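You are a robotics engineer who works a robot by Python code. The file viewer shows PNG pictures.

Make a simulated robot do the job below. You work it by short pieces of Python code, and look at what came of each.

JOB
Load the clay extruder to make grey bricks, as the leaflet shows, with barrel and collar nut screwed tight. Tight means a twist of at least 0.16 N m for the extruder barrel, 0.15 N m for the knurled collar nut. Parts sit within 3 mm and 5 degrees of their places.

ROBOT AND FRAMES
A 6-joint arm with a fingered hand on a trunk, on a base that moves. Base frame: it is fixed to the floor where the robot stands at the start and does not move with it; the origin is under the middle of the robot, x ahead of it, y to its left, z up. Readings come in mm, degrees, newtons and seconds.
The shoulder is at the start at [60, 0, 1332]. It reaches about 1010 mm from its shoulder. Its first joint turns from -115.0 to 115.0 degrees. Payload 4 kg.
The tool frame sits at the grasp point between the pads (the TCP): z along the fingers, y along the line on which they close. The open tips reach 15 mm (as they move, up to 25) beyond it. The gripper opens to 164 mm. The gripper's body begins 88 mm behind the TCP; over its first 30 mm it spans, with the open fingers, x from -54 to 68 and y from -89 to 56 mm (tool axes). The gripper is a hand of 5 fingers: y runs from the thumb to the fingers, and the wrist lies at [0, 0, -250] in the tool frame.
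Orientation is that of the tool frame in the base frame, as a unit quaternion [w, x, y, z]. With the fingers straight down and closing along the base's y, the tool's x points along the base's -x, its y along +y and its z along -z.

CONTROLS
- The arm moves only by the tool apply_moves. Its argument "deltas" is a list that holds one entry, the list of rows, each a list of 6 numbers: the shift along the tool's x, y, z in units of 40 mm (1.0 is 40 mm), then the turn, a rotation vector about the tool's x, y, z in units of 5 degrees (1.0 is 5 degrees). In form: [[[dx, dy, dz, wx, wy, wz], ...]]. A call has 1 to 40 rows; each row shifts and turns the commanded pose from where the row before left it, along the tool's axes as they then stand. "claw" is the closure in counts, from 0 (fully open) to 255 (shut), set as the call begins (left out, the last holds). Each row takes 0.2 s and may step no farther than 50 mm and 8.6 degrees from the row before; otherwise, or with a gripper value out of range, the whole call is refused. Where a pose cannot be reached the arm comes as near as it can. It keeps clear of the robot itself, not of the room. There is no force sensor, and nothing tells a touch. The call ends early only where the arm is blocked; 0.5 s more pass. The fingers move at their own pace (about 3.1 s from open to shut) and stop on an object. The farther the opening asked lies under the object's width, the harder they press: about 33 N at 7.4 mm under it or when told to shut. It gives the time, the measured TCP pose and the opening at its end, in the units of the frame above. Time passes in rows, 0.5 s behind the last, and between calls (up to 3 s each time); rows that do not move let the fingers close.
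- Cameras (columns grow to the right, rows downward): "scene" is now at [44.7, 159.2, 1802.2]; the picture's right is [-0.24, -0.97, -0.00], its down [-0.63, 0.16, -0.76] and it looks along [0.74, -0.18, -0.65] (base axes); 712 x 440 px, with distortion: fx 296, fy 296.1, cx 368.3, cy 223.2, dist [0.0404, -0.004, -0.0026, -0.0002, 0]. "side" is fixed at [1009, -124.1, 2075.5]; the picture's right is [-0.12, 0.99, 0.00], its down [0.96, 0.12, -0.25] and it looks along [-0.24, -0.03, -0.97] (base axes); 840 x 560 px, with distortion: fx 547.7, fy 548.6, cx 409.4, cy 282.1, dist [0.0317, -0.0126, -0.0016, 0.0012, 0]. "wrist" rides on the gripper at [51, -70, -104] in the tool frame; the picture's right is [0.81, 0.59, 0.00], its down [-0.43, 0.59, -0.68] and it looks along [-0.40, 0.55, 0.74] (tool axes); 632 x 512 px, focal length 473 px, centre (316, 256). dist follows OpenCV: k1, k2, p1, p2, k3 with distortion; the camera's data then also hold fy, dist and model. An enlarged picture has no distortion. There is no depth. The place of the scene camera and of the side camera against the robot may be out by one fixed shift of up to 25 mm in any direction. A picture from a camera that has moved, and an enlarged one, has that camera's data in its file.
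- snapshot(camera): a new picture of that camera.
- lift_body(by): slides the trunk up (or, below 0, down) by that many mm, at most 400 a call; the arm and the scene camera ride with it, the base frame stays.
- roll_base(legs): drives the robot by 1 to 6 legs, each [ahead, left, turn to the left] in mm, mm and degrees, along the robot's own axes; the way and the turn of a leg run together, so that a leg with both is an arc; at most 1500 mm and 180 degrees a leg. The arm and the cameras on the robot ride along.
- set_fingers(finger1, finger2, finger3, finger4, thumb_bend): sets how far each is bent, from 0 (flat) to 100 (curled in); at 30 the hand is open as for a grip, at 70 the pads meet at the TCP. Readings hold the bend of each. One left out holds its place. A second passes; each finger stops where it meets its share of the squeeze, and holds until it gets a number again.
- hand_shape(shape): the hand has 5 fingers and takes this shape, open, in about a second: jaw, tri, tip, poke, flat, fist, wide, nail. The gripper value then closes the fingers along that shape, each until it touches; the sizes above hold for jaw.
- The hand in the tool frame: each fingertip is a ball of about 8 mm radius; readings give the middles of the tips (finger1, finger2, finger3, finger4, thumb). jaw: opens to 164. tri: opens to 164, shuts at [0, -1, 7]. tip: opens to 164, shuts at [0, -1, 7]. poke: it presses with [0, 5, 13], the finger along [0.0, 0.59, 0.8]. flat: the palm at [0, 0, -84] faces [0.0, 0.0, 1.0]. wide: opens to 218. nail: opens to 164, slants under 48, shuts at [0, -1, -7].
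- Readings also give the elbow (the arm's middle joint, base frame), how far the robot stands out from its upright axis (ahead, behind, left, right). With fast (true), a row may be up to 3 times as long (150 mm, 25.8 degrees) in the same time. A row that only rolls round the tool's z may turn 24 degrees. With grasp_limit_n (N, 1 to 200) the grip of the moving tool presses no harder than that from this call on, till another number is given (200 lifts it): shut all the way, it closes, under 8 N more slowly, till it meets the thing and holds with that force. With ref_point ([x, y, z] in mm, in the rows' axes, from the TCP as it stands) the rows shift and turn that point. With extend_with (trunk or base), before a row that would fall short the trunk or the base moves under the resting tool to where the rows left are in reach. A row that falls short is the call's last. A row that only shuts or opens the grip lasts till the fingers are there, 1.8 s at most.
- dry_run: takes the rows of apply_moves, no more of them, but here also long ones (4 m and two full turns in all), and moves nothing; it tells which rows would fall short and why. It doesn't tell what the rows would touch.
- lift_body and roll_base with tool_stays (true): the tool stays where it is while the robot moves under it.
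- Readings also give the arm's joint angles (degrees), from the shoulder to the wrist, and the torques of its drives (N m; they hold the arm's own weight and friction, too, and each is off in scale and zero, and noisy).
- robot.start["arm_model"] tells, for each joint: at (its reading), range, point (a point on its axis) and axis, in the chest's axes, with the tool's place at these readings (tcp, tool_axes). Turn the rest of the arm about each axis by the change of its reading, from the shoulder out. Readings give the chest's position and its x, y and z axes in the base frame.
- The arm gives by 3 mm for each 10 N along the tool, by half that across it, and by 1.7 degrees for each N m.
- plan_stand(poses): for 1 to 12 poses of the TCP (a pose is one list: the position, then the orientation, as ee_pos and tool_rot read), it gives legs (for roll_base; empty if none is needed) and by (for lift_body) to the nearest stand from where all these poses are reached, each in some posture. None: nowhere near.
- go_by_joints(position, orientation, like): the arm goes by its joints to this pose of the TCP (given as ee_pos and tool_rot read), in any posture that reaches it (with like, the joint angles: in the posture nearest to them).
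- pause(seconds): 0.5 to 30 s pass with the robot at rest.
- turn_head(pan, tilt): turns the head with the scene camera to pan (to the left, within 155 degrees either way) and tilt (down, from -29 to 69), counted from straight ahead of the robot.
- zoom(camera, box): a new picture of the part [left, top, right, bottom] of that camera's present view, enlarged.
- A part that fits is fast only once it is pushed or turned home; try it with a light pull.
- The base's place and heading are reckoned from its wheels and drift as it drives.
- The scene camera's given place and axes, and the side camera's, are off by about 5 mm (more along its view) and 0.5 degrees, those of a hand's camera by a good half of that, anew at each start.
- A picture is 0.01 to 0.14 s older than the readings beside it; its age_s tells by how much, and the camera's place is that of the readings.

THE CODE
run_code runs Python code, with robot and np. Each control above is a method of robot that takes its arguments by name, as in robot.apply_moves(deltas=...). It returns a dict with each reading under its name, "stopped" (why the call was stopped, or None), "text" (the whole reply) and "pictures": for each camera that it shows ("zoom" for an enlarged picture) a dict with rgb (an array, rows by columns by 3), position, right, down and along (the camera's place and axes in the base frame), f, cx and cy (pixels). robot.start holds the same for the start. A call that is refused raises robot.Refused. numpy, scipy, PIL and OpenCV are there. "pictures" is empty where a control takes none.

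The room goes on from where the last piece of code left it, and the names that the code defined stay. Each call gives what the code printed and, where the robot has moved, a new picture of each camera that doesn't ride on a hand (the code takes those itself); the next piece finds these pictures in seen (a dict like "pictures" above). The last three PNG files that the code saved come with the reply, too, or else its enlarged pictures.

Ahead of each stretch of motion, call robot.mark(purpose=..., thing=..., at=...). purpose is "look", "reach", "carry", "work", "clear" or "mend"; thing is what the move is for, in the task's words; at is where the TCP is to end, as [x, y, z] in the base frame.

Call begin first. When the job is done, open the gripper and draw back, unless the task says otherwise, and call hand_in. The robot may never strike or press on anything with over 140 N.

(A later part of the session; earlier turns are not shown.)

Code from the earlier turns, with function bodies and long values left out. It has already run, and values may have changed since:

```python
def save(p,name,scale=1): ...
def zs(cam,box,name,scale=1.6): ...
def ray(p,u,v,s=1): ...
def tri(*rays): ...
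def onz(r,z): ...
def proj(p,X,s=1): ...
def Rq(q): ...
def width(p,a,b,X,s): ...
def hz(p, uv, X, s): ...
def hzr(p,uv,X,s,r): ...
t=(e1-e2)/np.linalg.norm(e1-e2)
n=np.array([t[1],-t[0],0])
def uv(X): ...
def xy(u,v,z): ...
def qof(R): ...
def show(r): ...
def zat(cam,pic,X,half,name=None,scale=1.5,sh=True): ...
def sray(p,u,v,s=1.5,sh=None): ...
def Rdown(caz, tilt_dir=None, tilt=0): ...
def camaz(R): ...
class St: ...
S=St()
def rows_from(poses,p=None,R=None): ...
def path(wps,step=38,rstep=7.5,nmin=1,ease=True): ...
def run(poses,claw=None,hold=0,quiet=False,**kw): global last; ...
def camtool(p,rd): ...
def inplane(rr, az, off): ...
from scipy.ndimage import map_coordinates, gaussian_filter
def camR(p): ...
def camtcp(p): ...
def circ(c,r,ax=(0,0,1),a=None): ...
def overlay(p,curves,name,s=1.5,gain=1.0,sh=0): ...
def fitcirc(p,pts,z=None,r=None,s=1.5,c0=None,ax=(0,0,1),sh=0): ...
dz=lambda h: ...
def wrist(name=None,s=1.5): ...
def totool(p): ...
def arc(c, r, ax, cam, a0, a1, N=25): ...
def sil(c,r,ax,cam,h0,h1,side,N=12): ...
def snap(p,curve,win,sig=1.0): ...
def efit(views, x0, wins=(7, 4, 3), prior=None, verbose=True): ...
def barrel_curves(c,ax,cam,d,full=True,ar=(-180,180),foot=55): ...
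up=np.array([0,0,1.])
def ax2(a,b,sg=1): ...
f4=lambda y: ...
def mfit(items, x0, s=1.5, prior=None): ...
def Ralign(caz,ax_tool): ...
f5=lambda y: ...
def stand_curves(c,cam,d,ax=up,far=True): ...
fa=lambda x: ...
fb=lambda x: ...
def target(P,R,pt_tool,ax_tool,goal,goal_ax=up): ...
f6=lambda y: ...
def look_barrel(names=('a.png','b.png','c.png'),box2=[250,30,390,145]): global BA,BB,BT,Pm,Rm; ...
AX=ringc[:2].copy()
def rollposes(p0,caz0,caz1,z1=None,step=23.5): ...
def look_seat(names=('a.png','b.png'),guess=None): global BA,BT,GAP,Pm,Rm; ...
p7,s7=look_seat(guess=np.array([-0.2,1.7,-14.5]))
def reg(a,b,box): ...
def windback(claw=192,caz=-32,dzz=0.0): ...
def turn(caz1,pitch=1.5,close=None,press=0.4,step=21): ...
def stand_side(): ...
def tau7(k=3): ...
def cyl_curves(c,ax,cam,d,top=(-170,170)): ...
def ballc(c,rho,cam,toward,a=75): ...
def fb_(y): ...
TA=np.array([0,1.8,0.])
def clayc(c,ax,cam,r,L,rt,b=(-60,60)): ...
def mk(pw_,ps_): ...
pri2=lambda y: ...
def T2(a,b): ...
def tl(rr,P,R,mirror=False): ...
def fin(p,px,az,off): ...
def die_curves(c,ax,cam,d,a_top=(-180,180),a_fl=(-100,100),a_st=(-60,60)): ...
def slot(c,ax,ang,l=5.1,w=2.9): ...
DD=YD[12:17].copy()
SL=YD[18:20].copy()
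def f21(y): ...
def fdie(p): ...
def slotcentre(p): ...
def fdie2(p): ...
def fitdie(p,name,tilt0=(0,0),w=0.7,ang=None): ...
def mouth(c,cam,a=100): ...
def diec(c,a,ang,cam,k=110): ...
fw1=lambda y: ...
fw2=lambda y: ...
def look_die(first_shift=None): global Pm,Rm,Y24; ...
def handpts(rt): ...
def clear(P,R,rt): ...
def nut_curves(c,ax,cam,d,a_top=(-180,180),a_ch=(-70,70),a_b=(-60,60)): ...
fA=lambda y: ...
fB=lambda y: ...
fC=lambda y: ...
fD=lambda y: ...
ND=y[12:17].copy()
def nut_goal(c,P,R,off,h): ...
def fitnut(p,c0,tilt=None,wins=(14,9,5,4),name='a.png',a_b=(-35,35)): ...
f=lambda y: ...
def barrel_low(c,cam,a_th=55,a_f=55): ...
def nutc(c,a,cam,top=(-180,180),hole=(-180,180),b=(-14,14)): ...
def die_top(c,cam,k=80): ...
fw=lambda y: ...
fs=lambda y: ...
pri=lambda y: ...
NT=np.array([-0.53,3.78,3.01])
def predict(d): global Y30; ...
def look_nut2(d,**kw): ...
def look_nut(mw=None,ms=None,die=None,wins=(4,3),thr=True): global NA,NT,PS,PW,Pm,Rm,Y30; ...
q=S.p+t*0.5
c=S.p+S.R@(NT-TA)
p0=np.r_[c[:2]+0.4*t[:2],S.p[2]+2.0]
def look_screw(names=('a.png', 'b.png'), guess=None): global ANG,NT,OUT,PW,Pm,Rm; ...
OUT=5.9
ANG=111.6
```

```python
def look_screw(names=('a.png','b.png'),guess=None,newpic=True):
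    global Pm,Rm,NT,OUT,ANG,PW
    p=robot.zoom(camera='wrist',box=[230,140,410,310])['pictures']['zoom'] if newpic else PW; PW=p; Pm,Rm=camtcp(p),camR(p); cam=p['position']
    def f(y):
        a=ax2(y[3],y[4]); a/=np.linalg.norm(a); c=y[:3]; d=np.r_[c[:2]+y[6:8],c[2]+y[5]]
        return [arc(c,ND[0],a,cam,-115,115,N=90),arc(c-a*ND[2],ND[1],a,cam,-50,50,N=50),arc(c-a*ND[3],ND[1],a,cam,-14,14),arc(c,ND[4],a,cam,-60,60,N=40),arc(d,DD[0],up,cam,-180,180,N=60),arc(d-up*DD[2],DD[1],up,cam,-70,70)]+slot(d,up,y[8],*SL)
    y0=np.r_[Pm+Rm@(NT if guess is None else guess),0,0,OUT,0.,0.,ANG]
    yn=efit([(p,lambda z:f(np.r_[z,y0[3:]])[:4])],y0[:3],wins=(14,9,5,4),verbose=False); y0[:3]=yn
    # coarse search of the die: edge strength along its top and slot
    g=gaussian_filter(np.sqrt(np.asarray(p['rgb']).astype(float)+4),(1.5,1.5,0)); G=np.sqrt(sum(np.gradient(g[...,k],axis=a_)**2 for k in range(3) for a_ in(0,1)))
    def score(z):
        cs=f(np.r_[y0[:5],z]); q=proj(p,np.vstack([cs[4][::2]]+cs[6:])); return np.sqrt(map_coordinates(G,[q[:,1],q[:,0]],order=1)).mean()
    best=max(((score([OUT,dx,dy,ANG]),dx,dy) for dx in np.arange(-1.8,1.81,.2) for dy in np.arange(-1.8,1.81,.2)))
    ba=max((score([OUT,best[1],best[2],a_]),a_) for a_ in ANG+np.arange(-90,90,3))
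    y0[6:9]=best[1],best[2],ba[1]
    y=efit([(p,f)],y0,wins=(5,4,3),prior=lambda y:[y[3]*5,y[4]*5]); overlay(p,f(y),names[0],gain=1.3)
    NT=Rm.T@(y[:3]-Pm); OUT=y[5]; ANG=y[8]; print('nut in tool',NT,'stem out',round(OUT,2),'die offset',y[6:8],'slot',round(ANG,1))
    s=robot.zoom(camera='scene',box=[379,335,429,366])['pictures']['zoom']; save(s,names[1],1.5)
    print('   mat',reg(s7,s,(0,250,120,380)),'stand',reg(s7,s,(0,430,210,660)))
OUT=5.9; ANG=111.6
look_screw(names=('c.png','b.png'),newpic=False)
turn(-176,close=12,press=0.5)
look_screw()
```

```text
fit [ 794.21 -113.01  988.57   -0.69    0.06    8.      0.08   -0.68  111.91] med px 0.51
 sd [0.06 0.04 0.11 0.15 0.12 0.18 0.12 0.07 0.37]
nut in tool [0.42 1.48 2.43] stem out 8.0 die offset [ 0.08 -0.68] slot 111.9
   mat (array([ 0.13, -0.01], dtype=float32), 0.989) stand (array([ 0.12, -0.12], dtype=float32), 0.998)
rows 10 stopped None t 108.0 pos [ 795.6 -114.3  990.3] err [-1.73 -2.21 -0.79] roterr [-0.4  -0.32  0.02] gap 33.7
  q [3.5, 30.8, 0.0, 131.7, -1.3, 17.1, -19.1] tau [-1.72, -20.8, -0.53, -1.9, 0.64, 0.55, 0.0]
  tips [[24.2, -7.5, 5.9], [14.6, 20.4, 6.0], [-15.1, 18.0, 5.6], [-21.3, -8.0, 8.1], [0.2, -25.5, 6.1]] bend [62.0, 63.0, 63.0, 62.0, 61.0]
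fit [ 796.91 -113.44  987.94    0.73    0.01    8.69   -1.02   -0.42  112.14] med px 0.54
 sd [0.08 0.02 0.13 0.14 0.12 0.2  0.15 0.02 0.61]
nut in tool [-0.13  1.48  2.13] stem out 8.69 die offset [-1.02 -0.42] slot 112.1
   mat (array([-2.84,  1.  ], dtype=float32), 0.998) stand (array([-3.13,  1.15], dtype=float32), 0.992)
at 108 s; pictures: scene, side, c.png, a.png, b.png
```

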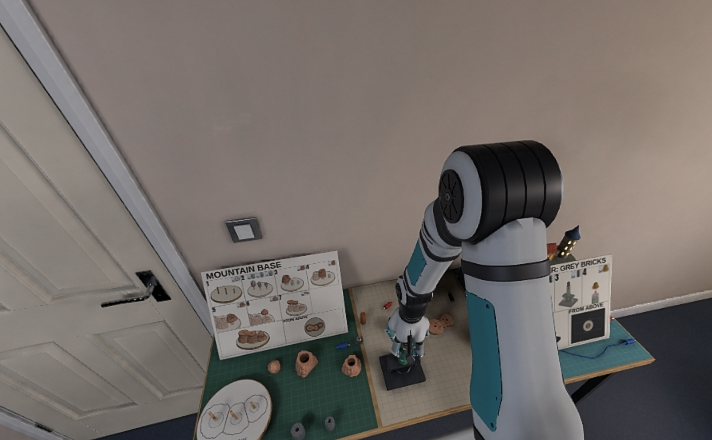

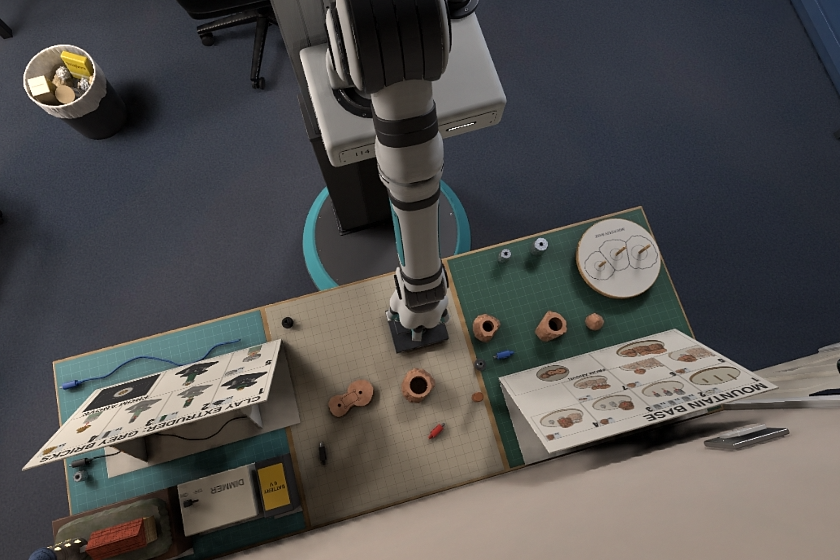

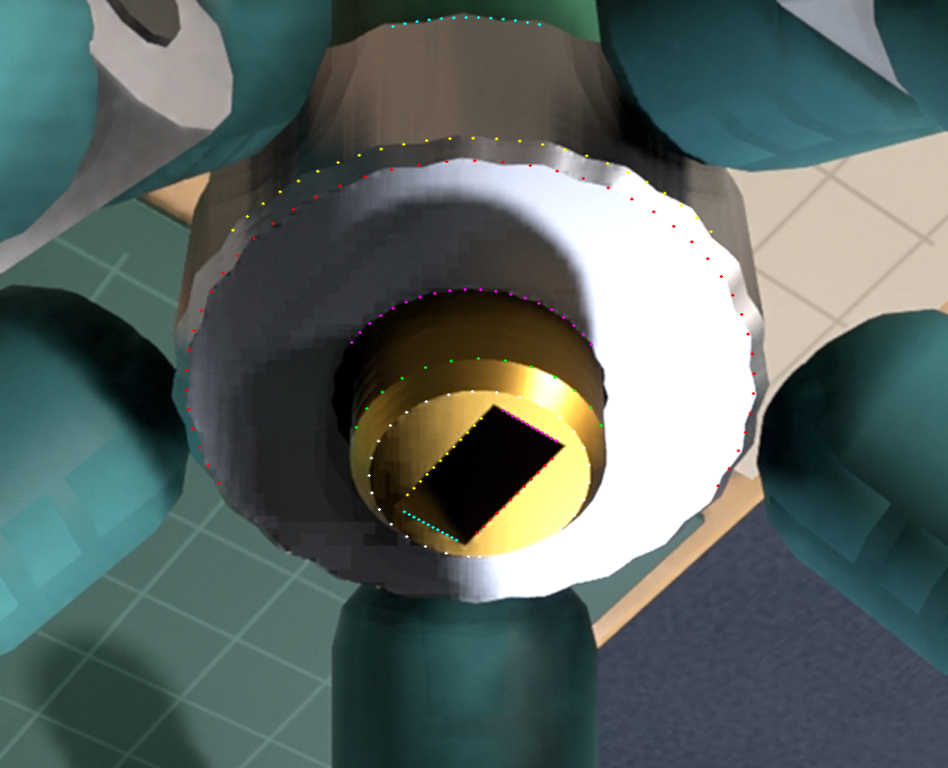

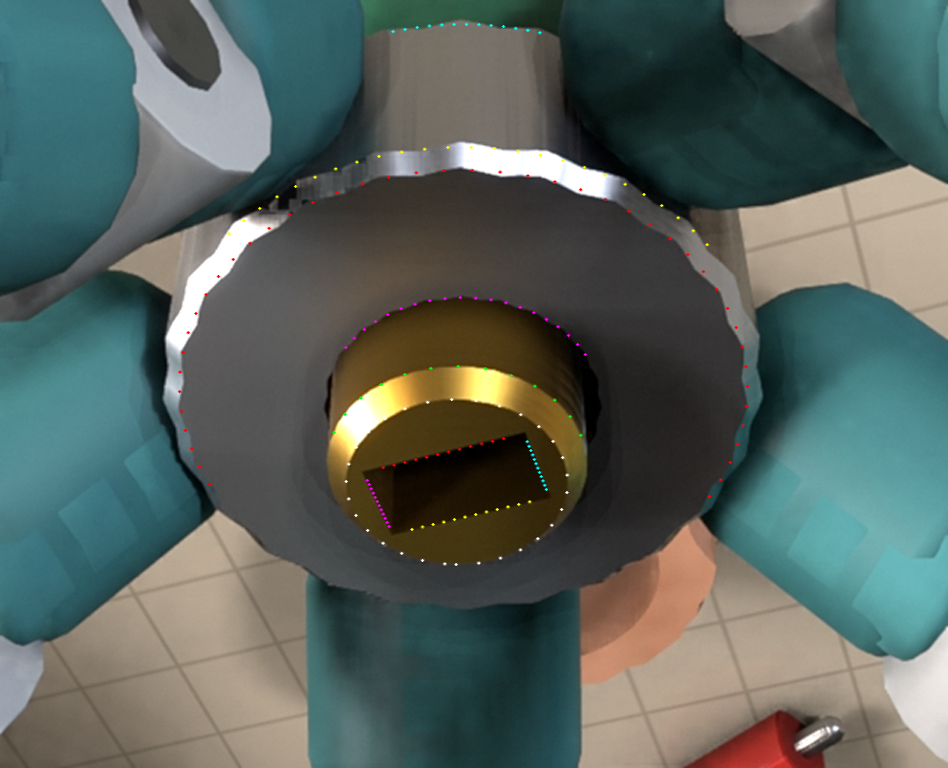

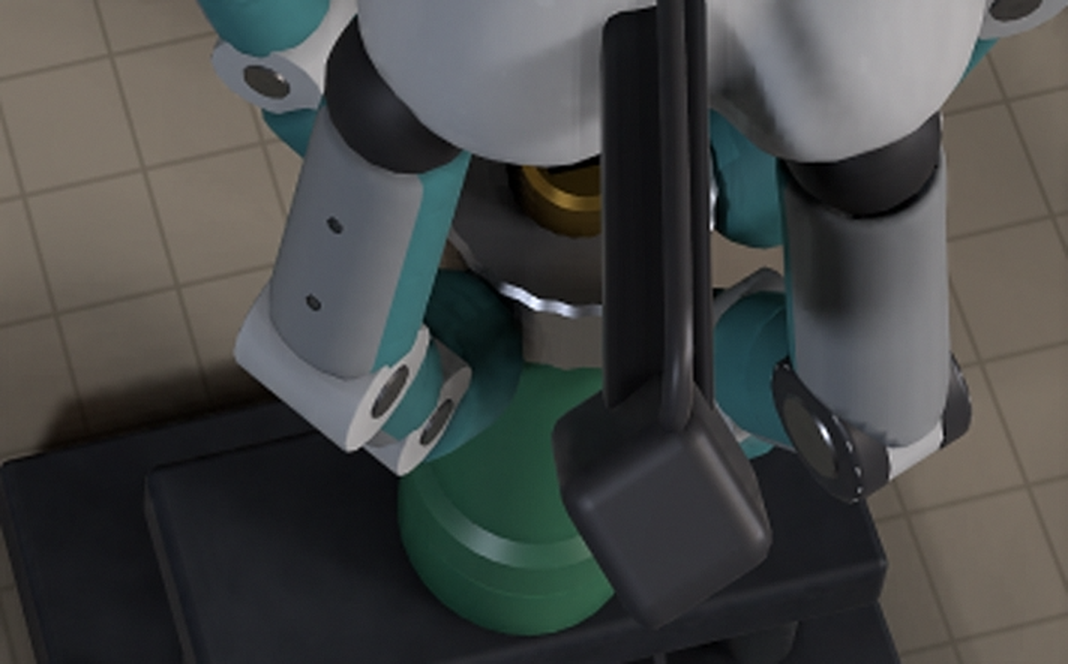

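```python
p0=S.p+n*0.4-t*0.8
r=run([(p0,Rdown(-184))]+rollposes(p0,-184,-360,z1=p0[2]-0.7,step=21)); S.caz=-360
OUT+=0.7; look_screw()
```

```text
rows 10 stopped None t 110.4 pos [ 793.2 -112.5  990.1] err [-4.8   0.18 -0.29] roterr [0.   0.   0.08] gap 33.4
  q [3.7, 31.0, 0.0, 131.7, 0.1, 17.3, 163.2] tau [0.57, -22.9, -0.24, -3.88, -0.04, -0.58, 0.09]
  tips [[24.2, -7.5, 5.9], [15.6, 18.8, 6.1], [-13.3, 19.1, 6.2], [-22.2, -7.1, 6.1], [-0.2, -23.9, 6.3]] bend [62.0, 62.0, 63.0, 63.0, 61.0]
fit [ 793.21 -113.61  987.34   -0.65   -0.02    9.42    0.2    -0.38  112.08] med px 0.51
 sd [0.07 0.02 0.11 0.14 0.11 0.17 0.13 0.02 0.36]
nut in tool [0.82 1.66 1.97] stem out 9.42 die offset [ 0.2  -0.38] slot 112.1
   mat (array([ 0.73, -0.84], dtype=float32), 0.999) stand (array([ 0.83, -1.17], dtype=float32), 0.997)
at 110 s; pictures: scene, side, a.png, b.png
```

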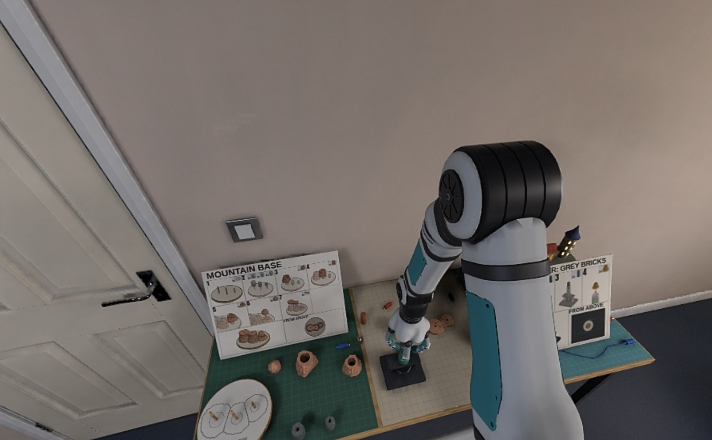

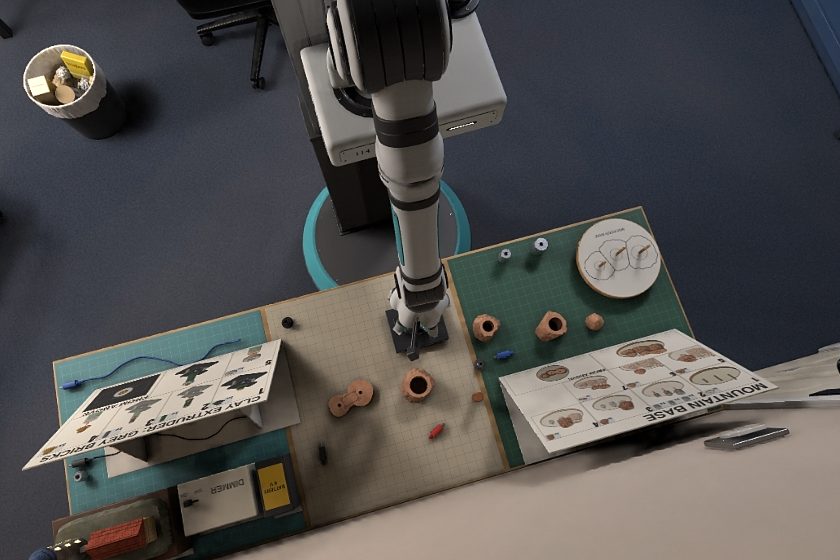

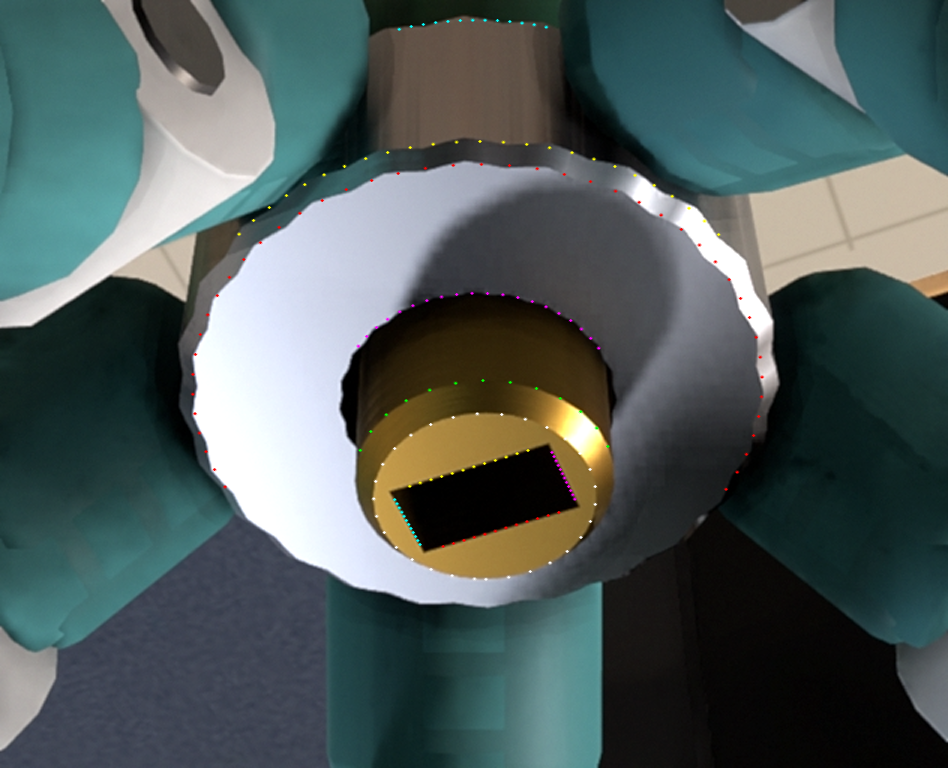

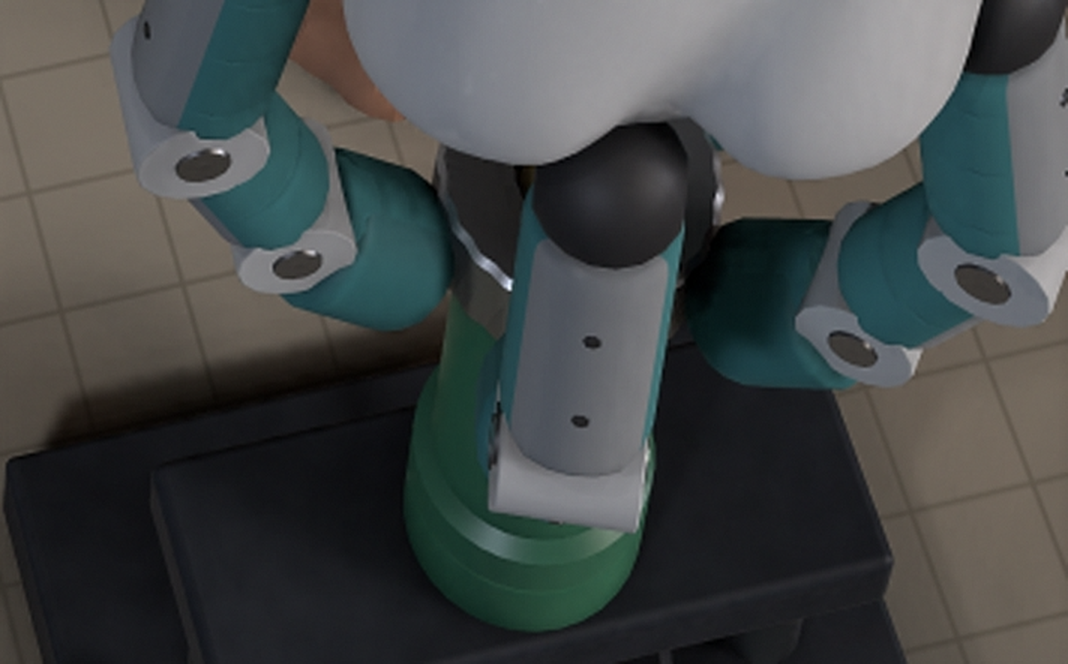

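```python
def windback(claw=174,caz=-32,dzz=0.0):
    p0=S.p.copy()
    r=run([(p0,S.R)]*3+rollposes(p0,S.caz,caz,z1=p0[2]+dzz),claw=claw); S.caz=caz; return r
windback(dzz=0.4)
look_screw(names=('c.png','b.png'))
turn(-360,close=12,press=0.2)
OUT+=1.35; look_screw()
```

```text
rows 17 stopped None t 115.5 pos [ 795.1 -111.4  990.5] err [-2.9   1.28 -0.29] roterr [0.08 0.08 0.38] gap 52.1
  q [3.6, 30.9, 0.0, 131.5, 0.1, 17.6, -165.0] tau [0.46, -23.94, -0.36, -2.56, 0.02, -0.05, 0.05]
  tips [[33.1, -10.9, 7.2], [20.6, 28.0, 6.5], [-20.1, 27.8, 7.0], [-33.0, -11.8, 7.3], [-0.1, -33.6, 5.2]] bend [57.0, 57.0, 57.0, 57.0, 57.0]
fit [ 793.91 -112.13  987.25   -0.64    0.3     9.7     0.29   -0.76  111.84] med px 0.52
 sd [0.06 0.04 0.11 0.15 0.17 0.18 0.12 0.07 0.37]
nut in tool [1.18 2.65 2.94] stem out 9.7 die offset [ 0.29 -0.76] slot 111.8
   mat (array([-0.  , -0.12], dtype=float32), 0.985) stand (array([-0.09, -0.42], dtype=float32), 0.991)
rows 19 stopped None t 120.3 pos [ 793.9 -113.8  988.5] err [-4.1  -1.12 -0.72] roterr [0.05 0.1  0.08] gap 32.0
  q [3.7, 31.2, 0.0, 131.5, 0.1, 17.2, 163.2] tau [0.44, -22.74, -0.48, -2.75, 0.07, -0.23, 0.03]
  tips [[23.1, -8.0, 7.6], [13.9, 20.4, 7.0], [-13.6, 19.1, 6.3], [-22.3, -7.3, 6.2], [-0.2, -22.7, 6.5]] bend [62.0, 62.0, 62.0, 63.0, 62.0]
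fit [ 794.39 -114.04  985.58   -0.72   -0.04   10.88    0.3    -0.36  111.95] med px 0.5
 sd [0.08 0.02 0.11 0.15 0.11 0.17 0.14 0.02 0.37]
nut in tool [0.41 2.76 2.  ] stem out 10.88 die offset [ 0.3  -0.36] slot 112.0
   mat (array([ 0.32, -0.21], dtype=float32), 0.909) stand (array([ 0.27, -0.36], dtype=float32), 0.993)
at 120 s; pictures: scene, side, c.png, a.png, b.png
```

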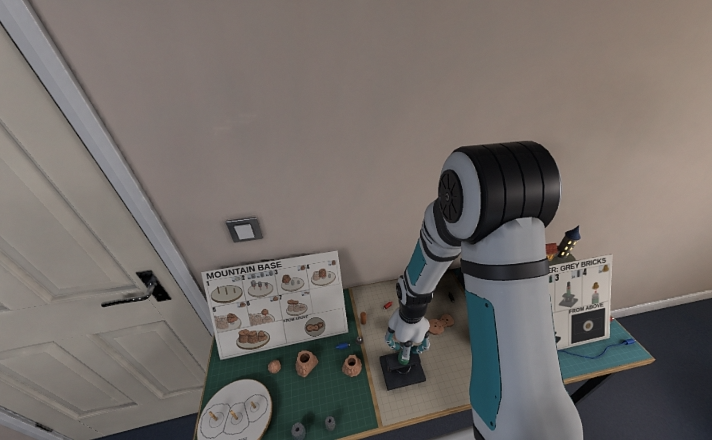

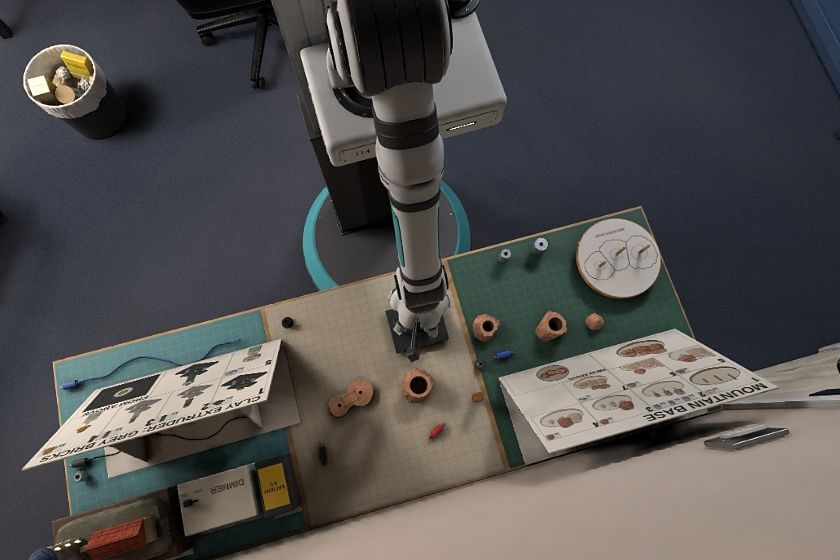

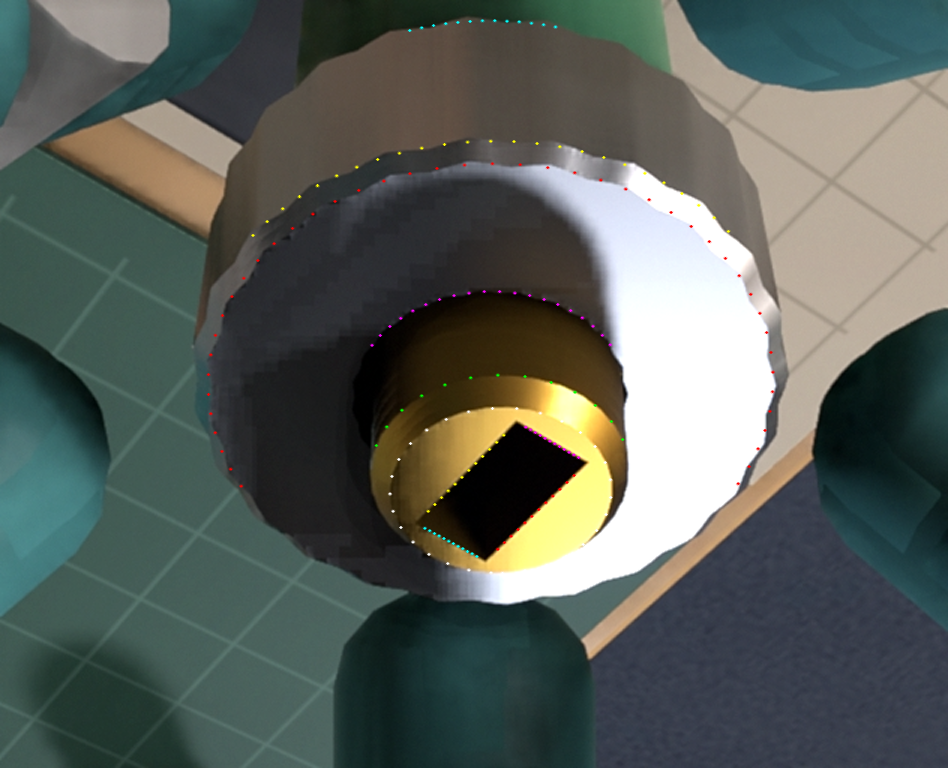

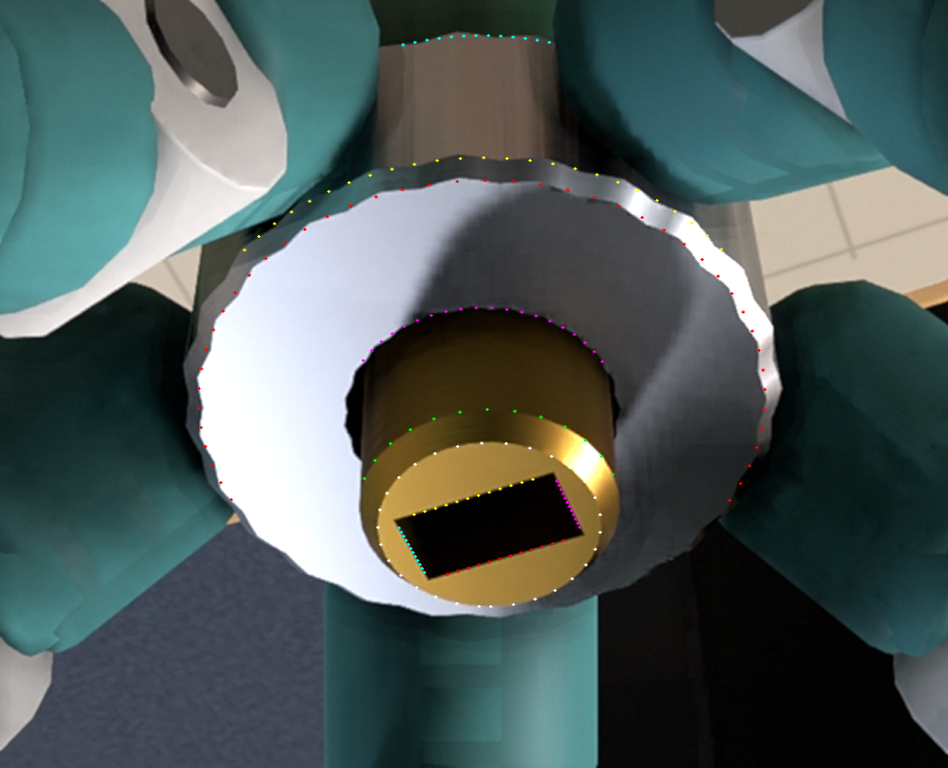

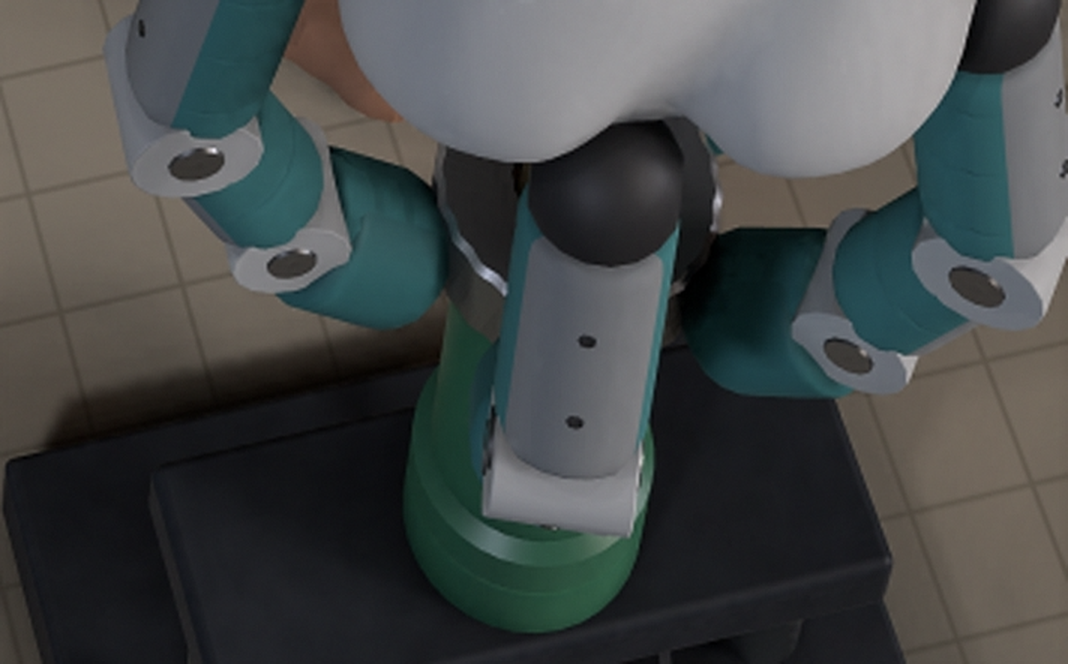

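```python
def tipsturn(r):
    T_=np.array(r['fingertips']); az=np.degrees(np.arctan2(T_[:,1],T_[:,0])); return float(np.mean((az-np.array([-18,54,126,198,-90])+180)%360-180))
def stroke(cazs,close):
    first=True
    for caz in cazs:
        r=turn(caz,close=close if first else None,press=0.1,step=19); first=False
        s=robot.zoom(camera='scene',box=[379,335,429,366])['pictures']['zoom']
        print('   tips turned',round(tipsturn(r),1),'stand right corner',reg(s7,s,(760,530,960,660)))
        if r['joint torques'][6]>0.14 or tipsturn(r)<-3.5 or r['stopped']: return True
    return False
windback(dzz=0.4)
done=stroke((-140,-216,-288,-360),10)
OUT+=1.35*(-32-S.caz)/328; look_screw(); print(done)
```

```text
rows 17 stopped None t 125.5 pos [ 793.4 -113.8  988.3] err [-4.6  -1.12 -1.32] roterr [ 0.01 -0.16  0.3 ] gap 53.5
  q [3.6, 31.2, 0.0, 131.7, -0.2, 16.9, -164.6] tau [0.7, -22.63, -0.49, -3.18, 0.12, -0.16, 0.0]
  tips [[32.5, -11.2, 6.3], [19.5, 27.5, 6.6], [-20.2, 28.5, 6.3], [-32.8, -10.4, 6.2], [-0.2, -33.8, 5.9]] bend [57.0, 57.0, 57.0, 57.0, 57.0]
rows 9 stopped None t 128.9 pos [ 795.2 -112.9  987.5] err [-2.8  -0.22 -1.57] roterr [0.01 0.11 0.03] gap 34.1
  q [3.9, 31.4, 0.0, 131.3, 0.3, 17.4, -57.1] tau [0.46, -23.91, -0.31, -4.61, 0.02, -0.6, -0.09]
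  tips [[24.0, -7.2, 6.9], [13.7, 18.5, 7.2], [-14.8, 18.7, 6.5], [-23.1, -9.0, 6.3], [0.1, -24.9, 5.8]] bend [62.0, 62.0, 63.0, 62.0, 61.0]
   tips turned 1.3 stand right corner (array([34.05, 43.26], dtype=float32), 0.576)
rows 4 stopped None t 130.2 pos [ 795.2 -114.3  986.9] err [-2.8  -1.62 -1.86] roterr [-0.08 -0.24 -0.08] gap 35.0
  q [3.7, 31.5, 0.0, 131.5, -0.5, 16.9, 20.0] tau [-0.93, -22.22, -0.65, -3.4, 0.23, -0.28, 0.03]
  tips [[22.4, -8.0, 7.1], [13.7, 18.5, 7.2], [-14.8, 18.7, 6.5], [-23.1, -9.0, 6.3], [0.1, -24.9, 5.8]] bend [62.0, 62.0, 63.0, 62.0, 61.0]
   tips turned 0.7 stand right corner (array([ 4.47, 10.12], dtype=float32), 0.395)
rows 4 stopped None t 131.5 pos [ 794.9 -113.5  987.3] err [-3.1  -0.82 -1.16] roterr [-0.15  0.21 -0.24] gap 34.9
  q [3.7, 31.5, 0.0, 131.4, -0.2, 17.1, 91.9] tau [-1.73, -23.88, -0.17, -4.04, 0.33, -0.49, 0.01]
  tips [[22.4, -8.0, 7.1], [13.8, 20.5, 7.1], [-13.8, 19.8, 6.3], [-24.0, -6.3, 6.4], [0.1, -23.9, 5.5]] bend [62.0, 62.0, 62.0, 62.0, 61.0]
   tips turned -0.8 stand right corner (array([32.9 , 43.94], dtype=float32), 0.576)
rows 4 stopped None t 132.6 pos [ 794.6 -113.3  986.8] err [-3.4  -0.62 -1.36] roterr [-0.2   0.1  -0.18] gap 34.9
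  q [3.6, 31.6, 0.0, 131.4, -0.6, 17.1, 164.3] tau [-0.8, -22.67, -0.28, -3.3, 0.19, -0.47, 0.02]
  tips [[22.4, -8.0, 7.1], [14.0, 19.0, 6.8], [-13.8, 19.8, 6.3], [-22.2, -8.5, 5.7], [0.3, -24.9, 5.7]] bend [62.0, 62.0, 63.0, 63.0, 61.0]
   tips turned 0.1 stand right corner (array([33.18, 43.14], dtype=float32), 0.574)
fit [ 793.9  -113.97  983.2    -0.65   -0.05   12.53    0.54   -0.35  111.95] med px 0.5
 sd [0.07 0.02 0.1  0.14 0.11 0.16 0.14 0.02 0.38]
nut in tool [-0.23  2.03  1.33] stem out 12.53 die offset [ 0.54 -0.35] slot 112.0
   mat (array([-0.93, -0.54], dtype=float32), 0.999) stand (array([-1.12, -0.74], dtype=float32), 0.994)
False
at 133 s; pictures: scene, side, a.png, b.png
```

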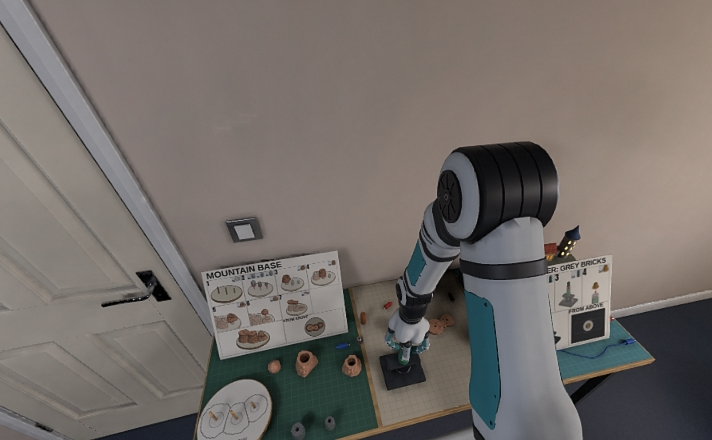

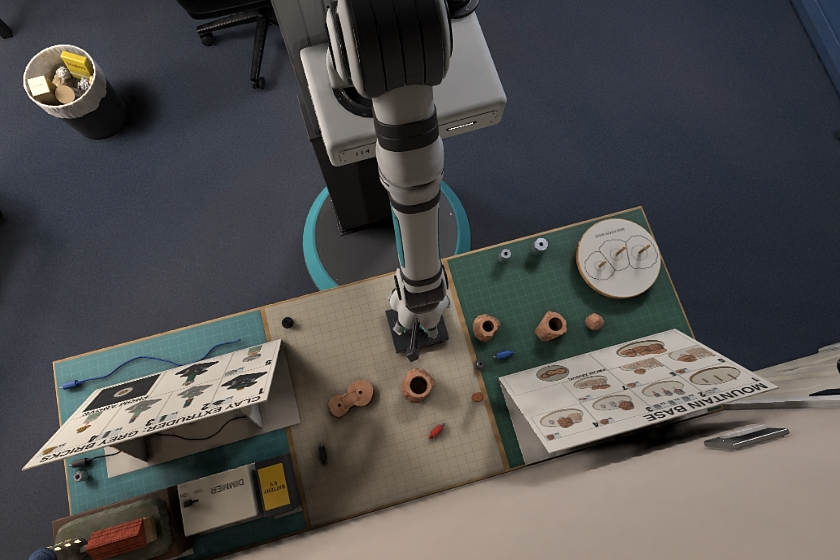

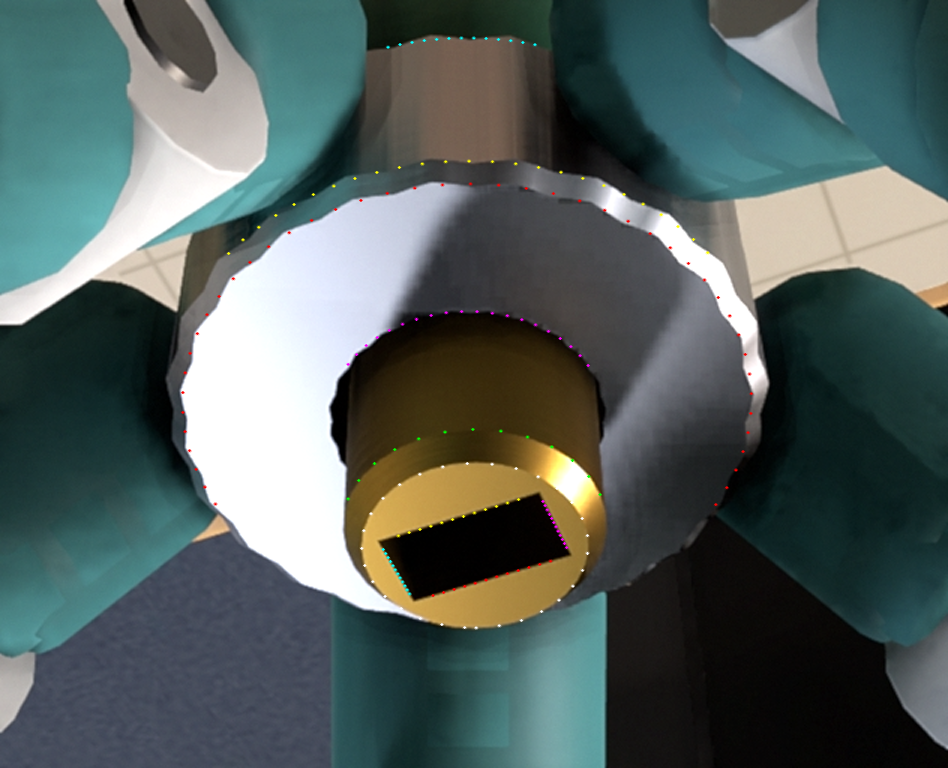

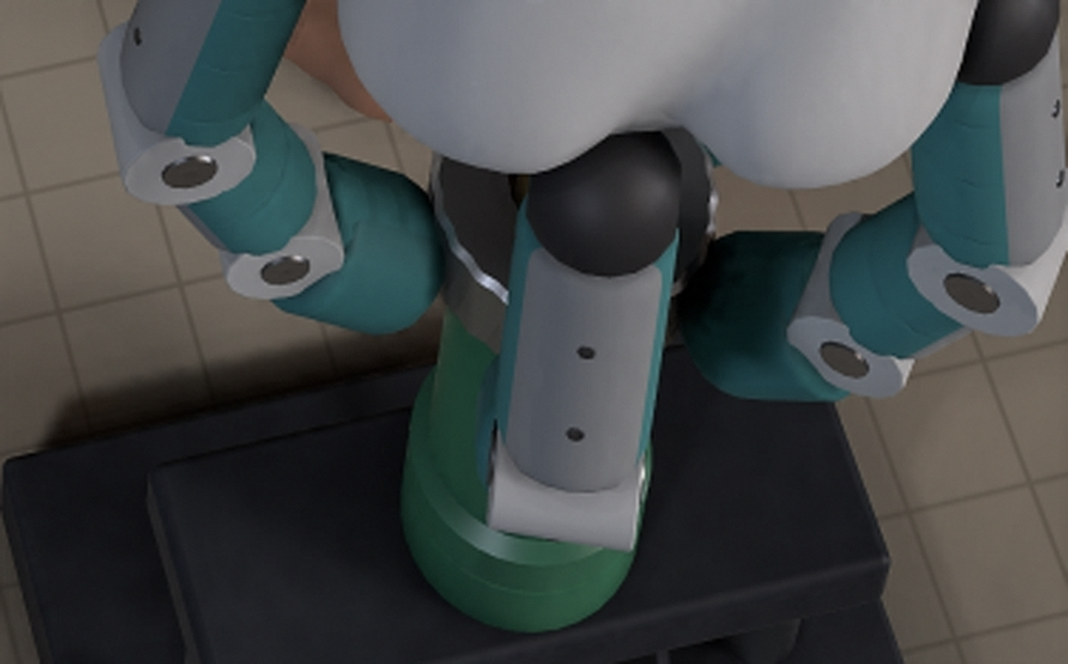

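```python
def stroke(cazs,close):
    first=bool(close)
    for caz in cazs:
        r=turn(caz,close=close if first else None,press=0.0,pitch=1.2,step=14); first=False
        print('   tips turned',round(tipsturn(r),1))
        if r['joint torques'][6]>0.14 or tipsturn(r)<-3.5 or r['stopped']: return True
    return False
windback(dzz=0.6)
done=stroke((-88,-140,-192,-248,-304,-360),12)
OUT+=1.35*(-32-S.caz)/328; look_screw(); print(done)
```

```text
rows 17 stopped None t 137.7 pos [ 795.2 -112.7  985. ] err [-2.8  -0.02 -3.76] roterr [-0.01  0.16  0.38] gap 53.7
  q [3.8, 31.8, 0.0, 131.4, 0.1, 17.0, -165.1] tau [0.63, -24.28, -0.47, -2.59, 0.14, -0.1, 0.04]
  tips [[31.7, -11.3, 6.5], [20.1, 28.1, 5.3], [-19.4, 27.1, 6.3], [-32.2, -9.7, 5.8], [0.3, -34.1, 5.9]] bend [57.0, 57.0, 58.0, 58.0, 57.0]
rows 7 stopped None t 140.5 pos [ 794.4 -113.6  984.7] err [-3.6  -0.92 -3.87] roterr [ 0.04 -0.11 -0.01] gap 35.2
  q [3.8, 31.7, 0.0, 131.5, 0.3, 16.6, -108.9] tau [0.45, -23.61, -0.41, -3.03, 0.03, 0.15, -0.04]
  tips [[24.3, -7.1, 5.9], [15.5, 18.2, 6.4], [-12.4, 19.5, 6.7], [-22.8, -6.7, 6.2], [-0.1, -25.4, 5.7]] bend [62.0, 62.0, 63.0, 63.0, 61.0]
   tips turned -1.6
rows 4 stopped None t 141.7 pos [ 794.9 -114.   984.6] err [-3.1  -1.32 -3.8 ] roterr [-0.13 -0.1   0.14] gap 35.2
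  q [3.7, 31.8, 0.0, 131.4, -0.3, 16.6, -56.5] tau [0.53, -22.39, -0.41, -2.24, 0.17, 0.49, 0.1]
  tips [[23.9, -8.3, 5.4], [15.5, 18.2, 6.4], [-12.4, 19.5, 6.7], [-22.8, -6.7, 6.2], [-0.1, -25.4, 5.7]] bend [62.0, 62.0, 63.0, 63.0, 61.0]
   tips turned -2.2
rows 4 stopped None t 142.9 pos [ 795.8 -114.6  985.5] err [-2.2  -1.92 -2.72] roterr [-0.12 -0.19  0.67] gap 35.2
  q [3.8, 31.7, 0.0, 131.5, -0.5, 16.5, -4.8] tau [-0.67, -23.97, -0.39, -2.81, 0.58, 0.46, 0.42]
  tips [[23.0, -8.9, 6.8], [15.8, 17.9, 6.0], [-11.5, 20.1, 6.8], [-23.7, -6.0, 6.5], [-0.1, -25.4, 5.7]] bend [62.0, 63.0, 63.0, 63.0, 61.0]
   tips turned -3.8
fit [ 795.98 -113.85  984.53    0.57   -0.24   12.26   -0.87   -0.24  104.56] med px 0.56
 sd [0.08 0.02 0.12 0.14 0.18 0.18 0.14 0.03 0.57]
nut in tool [-0.04  1.33  0.14] stem out 12.26 die offset [-0.87 -0.24] slot 104.6
   mat (array([-0.93,  0.77], dtype=float32), 0.999) stand (array([-1.15,  0.86], dtype=float32), 0.994)
True
at 143 s; pictures: scene, side, a.png, b.png
```

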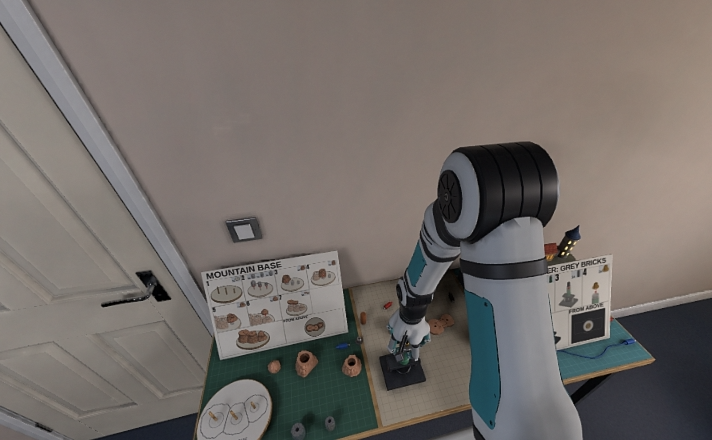

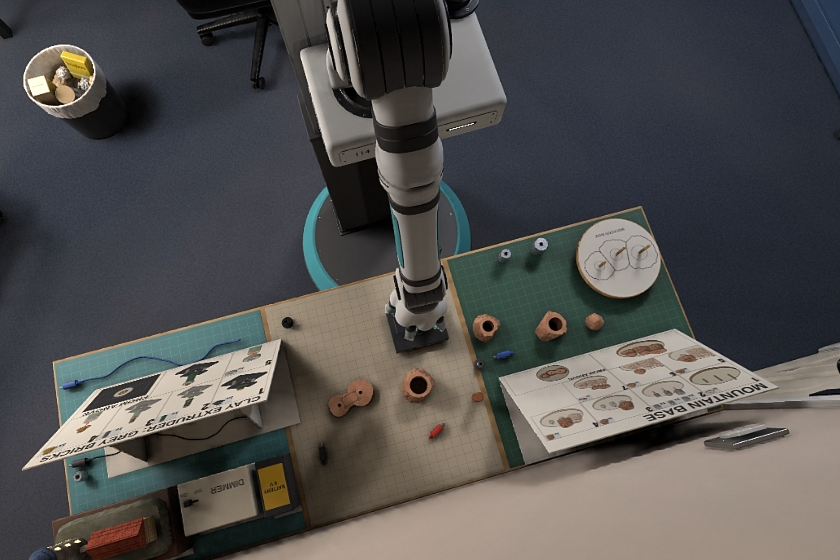

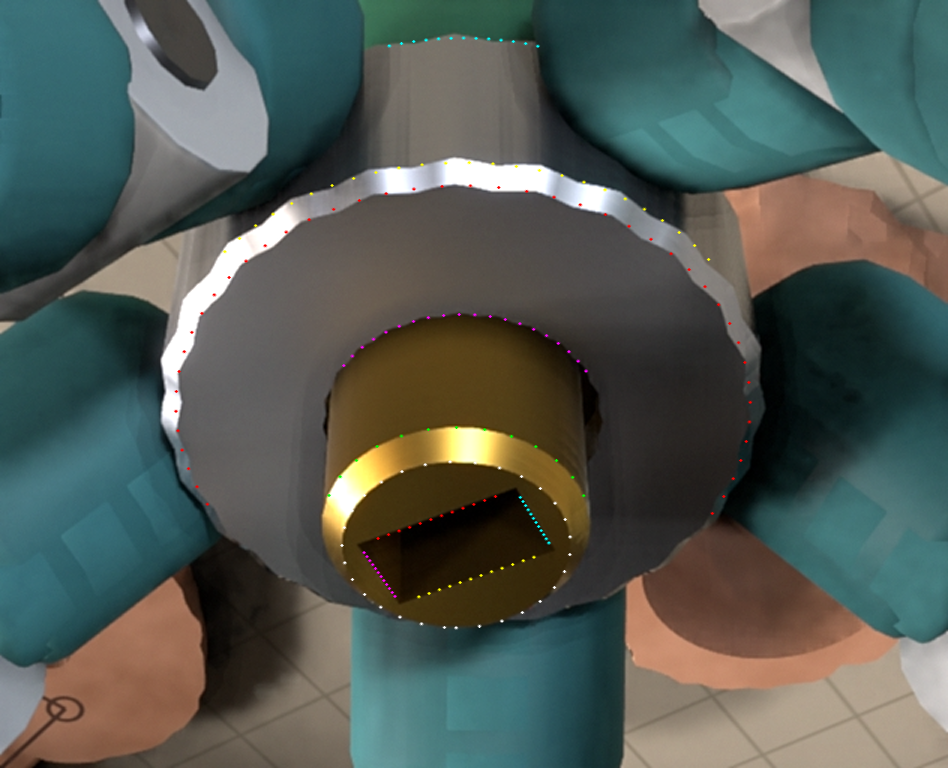

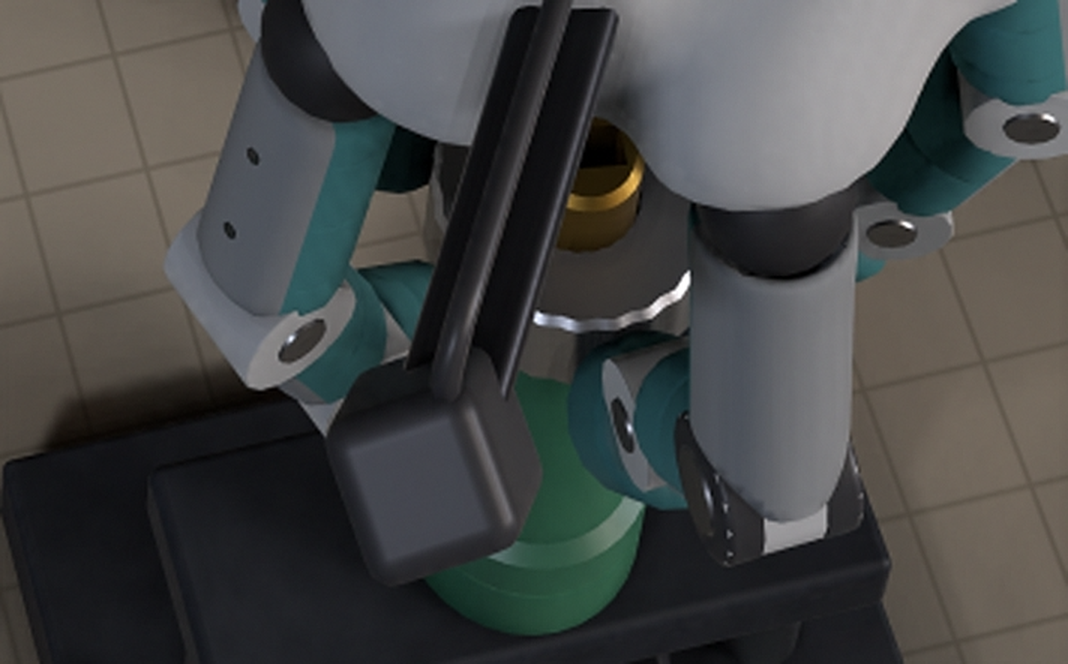

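```python
s_before=robot.zoom(camera='scene',box=[391,350,415,368])['pictures']['zoom']
p0=S.p.copy()
r=run([(p0,S.R)]*3,claw=170)
look_screw()
w31=wrist('c.png')
```

```text
rows 3 stopped None t 144.6 pos [ 795.5 -112.7  985.7] err [-2.5  -0.02 -2.52] roterr [-0.03 -0.25  0.42] gap 54.2
  q [3.6, 31.6, 0.0, 131.5, -0.3, 16.6, -4.5] tau [0.46, -23.02, -0.8, -2.7, 0.08, -0.02, -0.05]
  tips [[32.7, -11.3, 6.4], [20.9, 28.2, 6.3], [-20.9, 29.2, 6.1], [-34.5, -11.8, 6.9], [-0.2, -35.5, 7.1]] bend [57.0, 57.0, 57.0, 57.0, 57.0]
fit [ 796.76 -113.65  983.39    0.61   -0.09   12.75   -1.2    -0.16  104.76] med px 0.52
 sd [0.08 0.02 0.12 0.15 0.15 0.18 0.14 0.04 0.56]
nut in tool [-1.93  1.49  1.64] stem out 12.75 die offset [-1.2  -0.16] slot 104.8
   mat (array([-1.16, -0.07], dtype=float32), 0.934) stand (array([ 0.08, -0.4 ], dtype=float32), 0.992)
  camtcp [ 794.61 -112.5   985.03] -cmd [-3.39  0.18 -3.2 ] rot [ 0.01 -0.15  0.06]
at 145 s; pictures: scene, side, a.png, b.png, c.png
```

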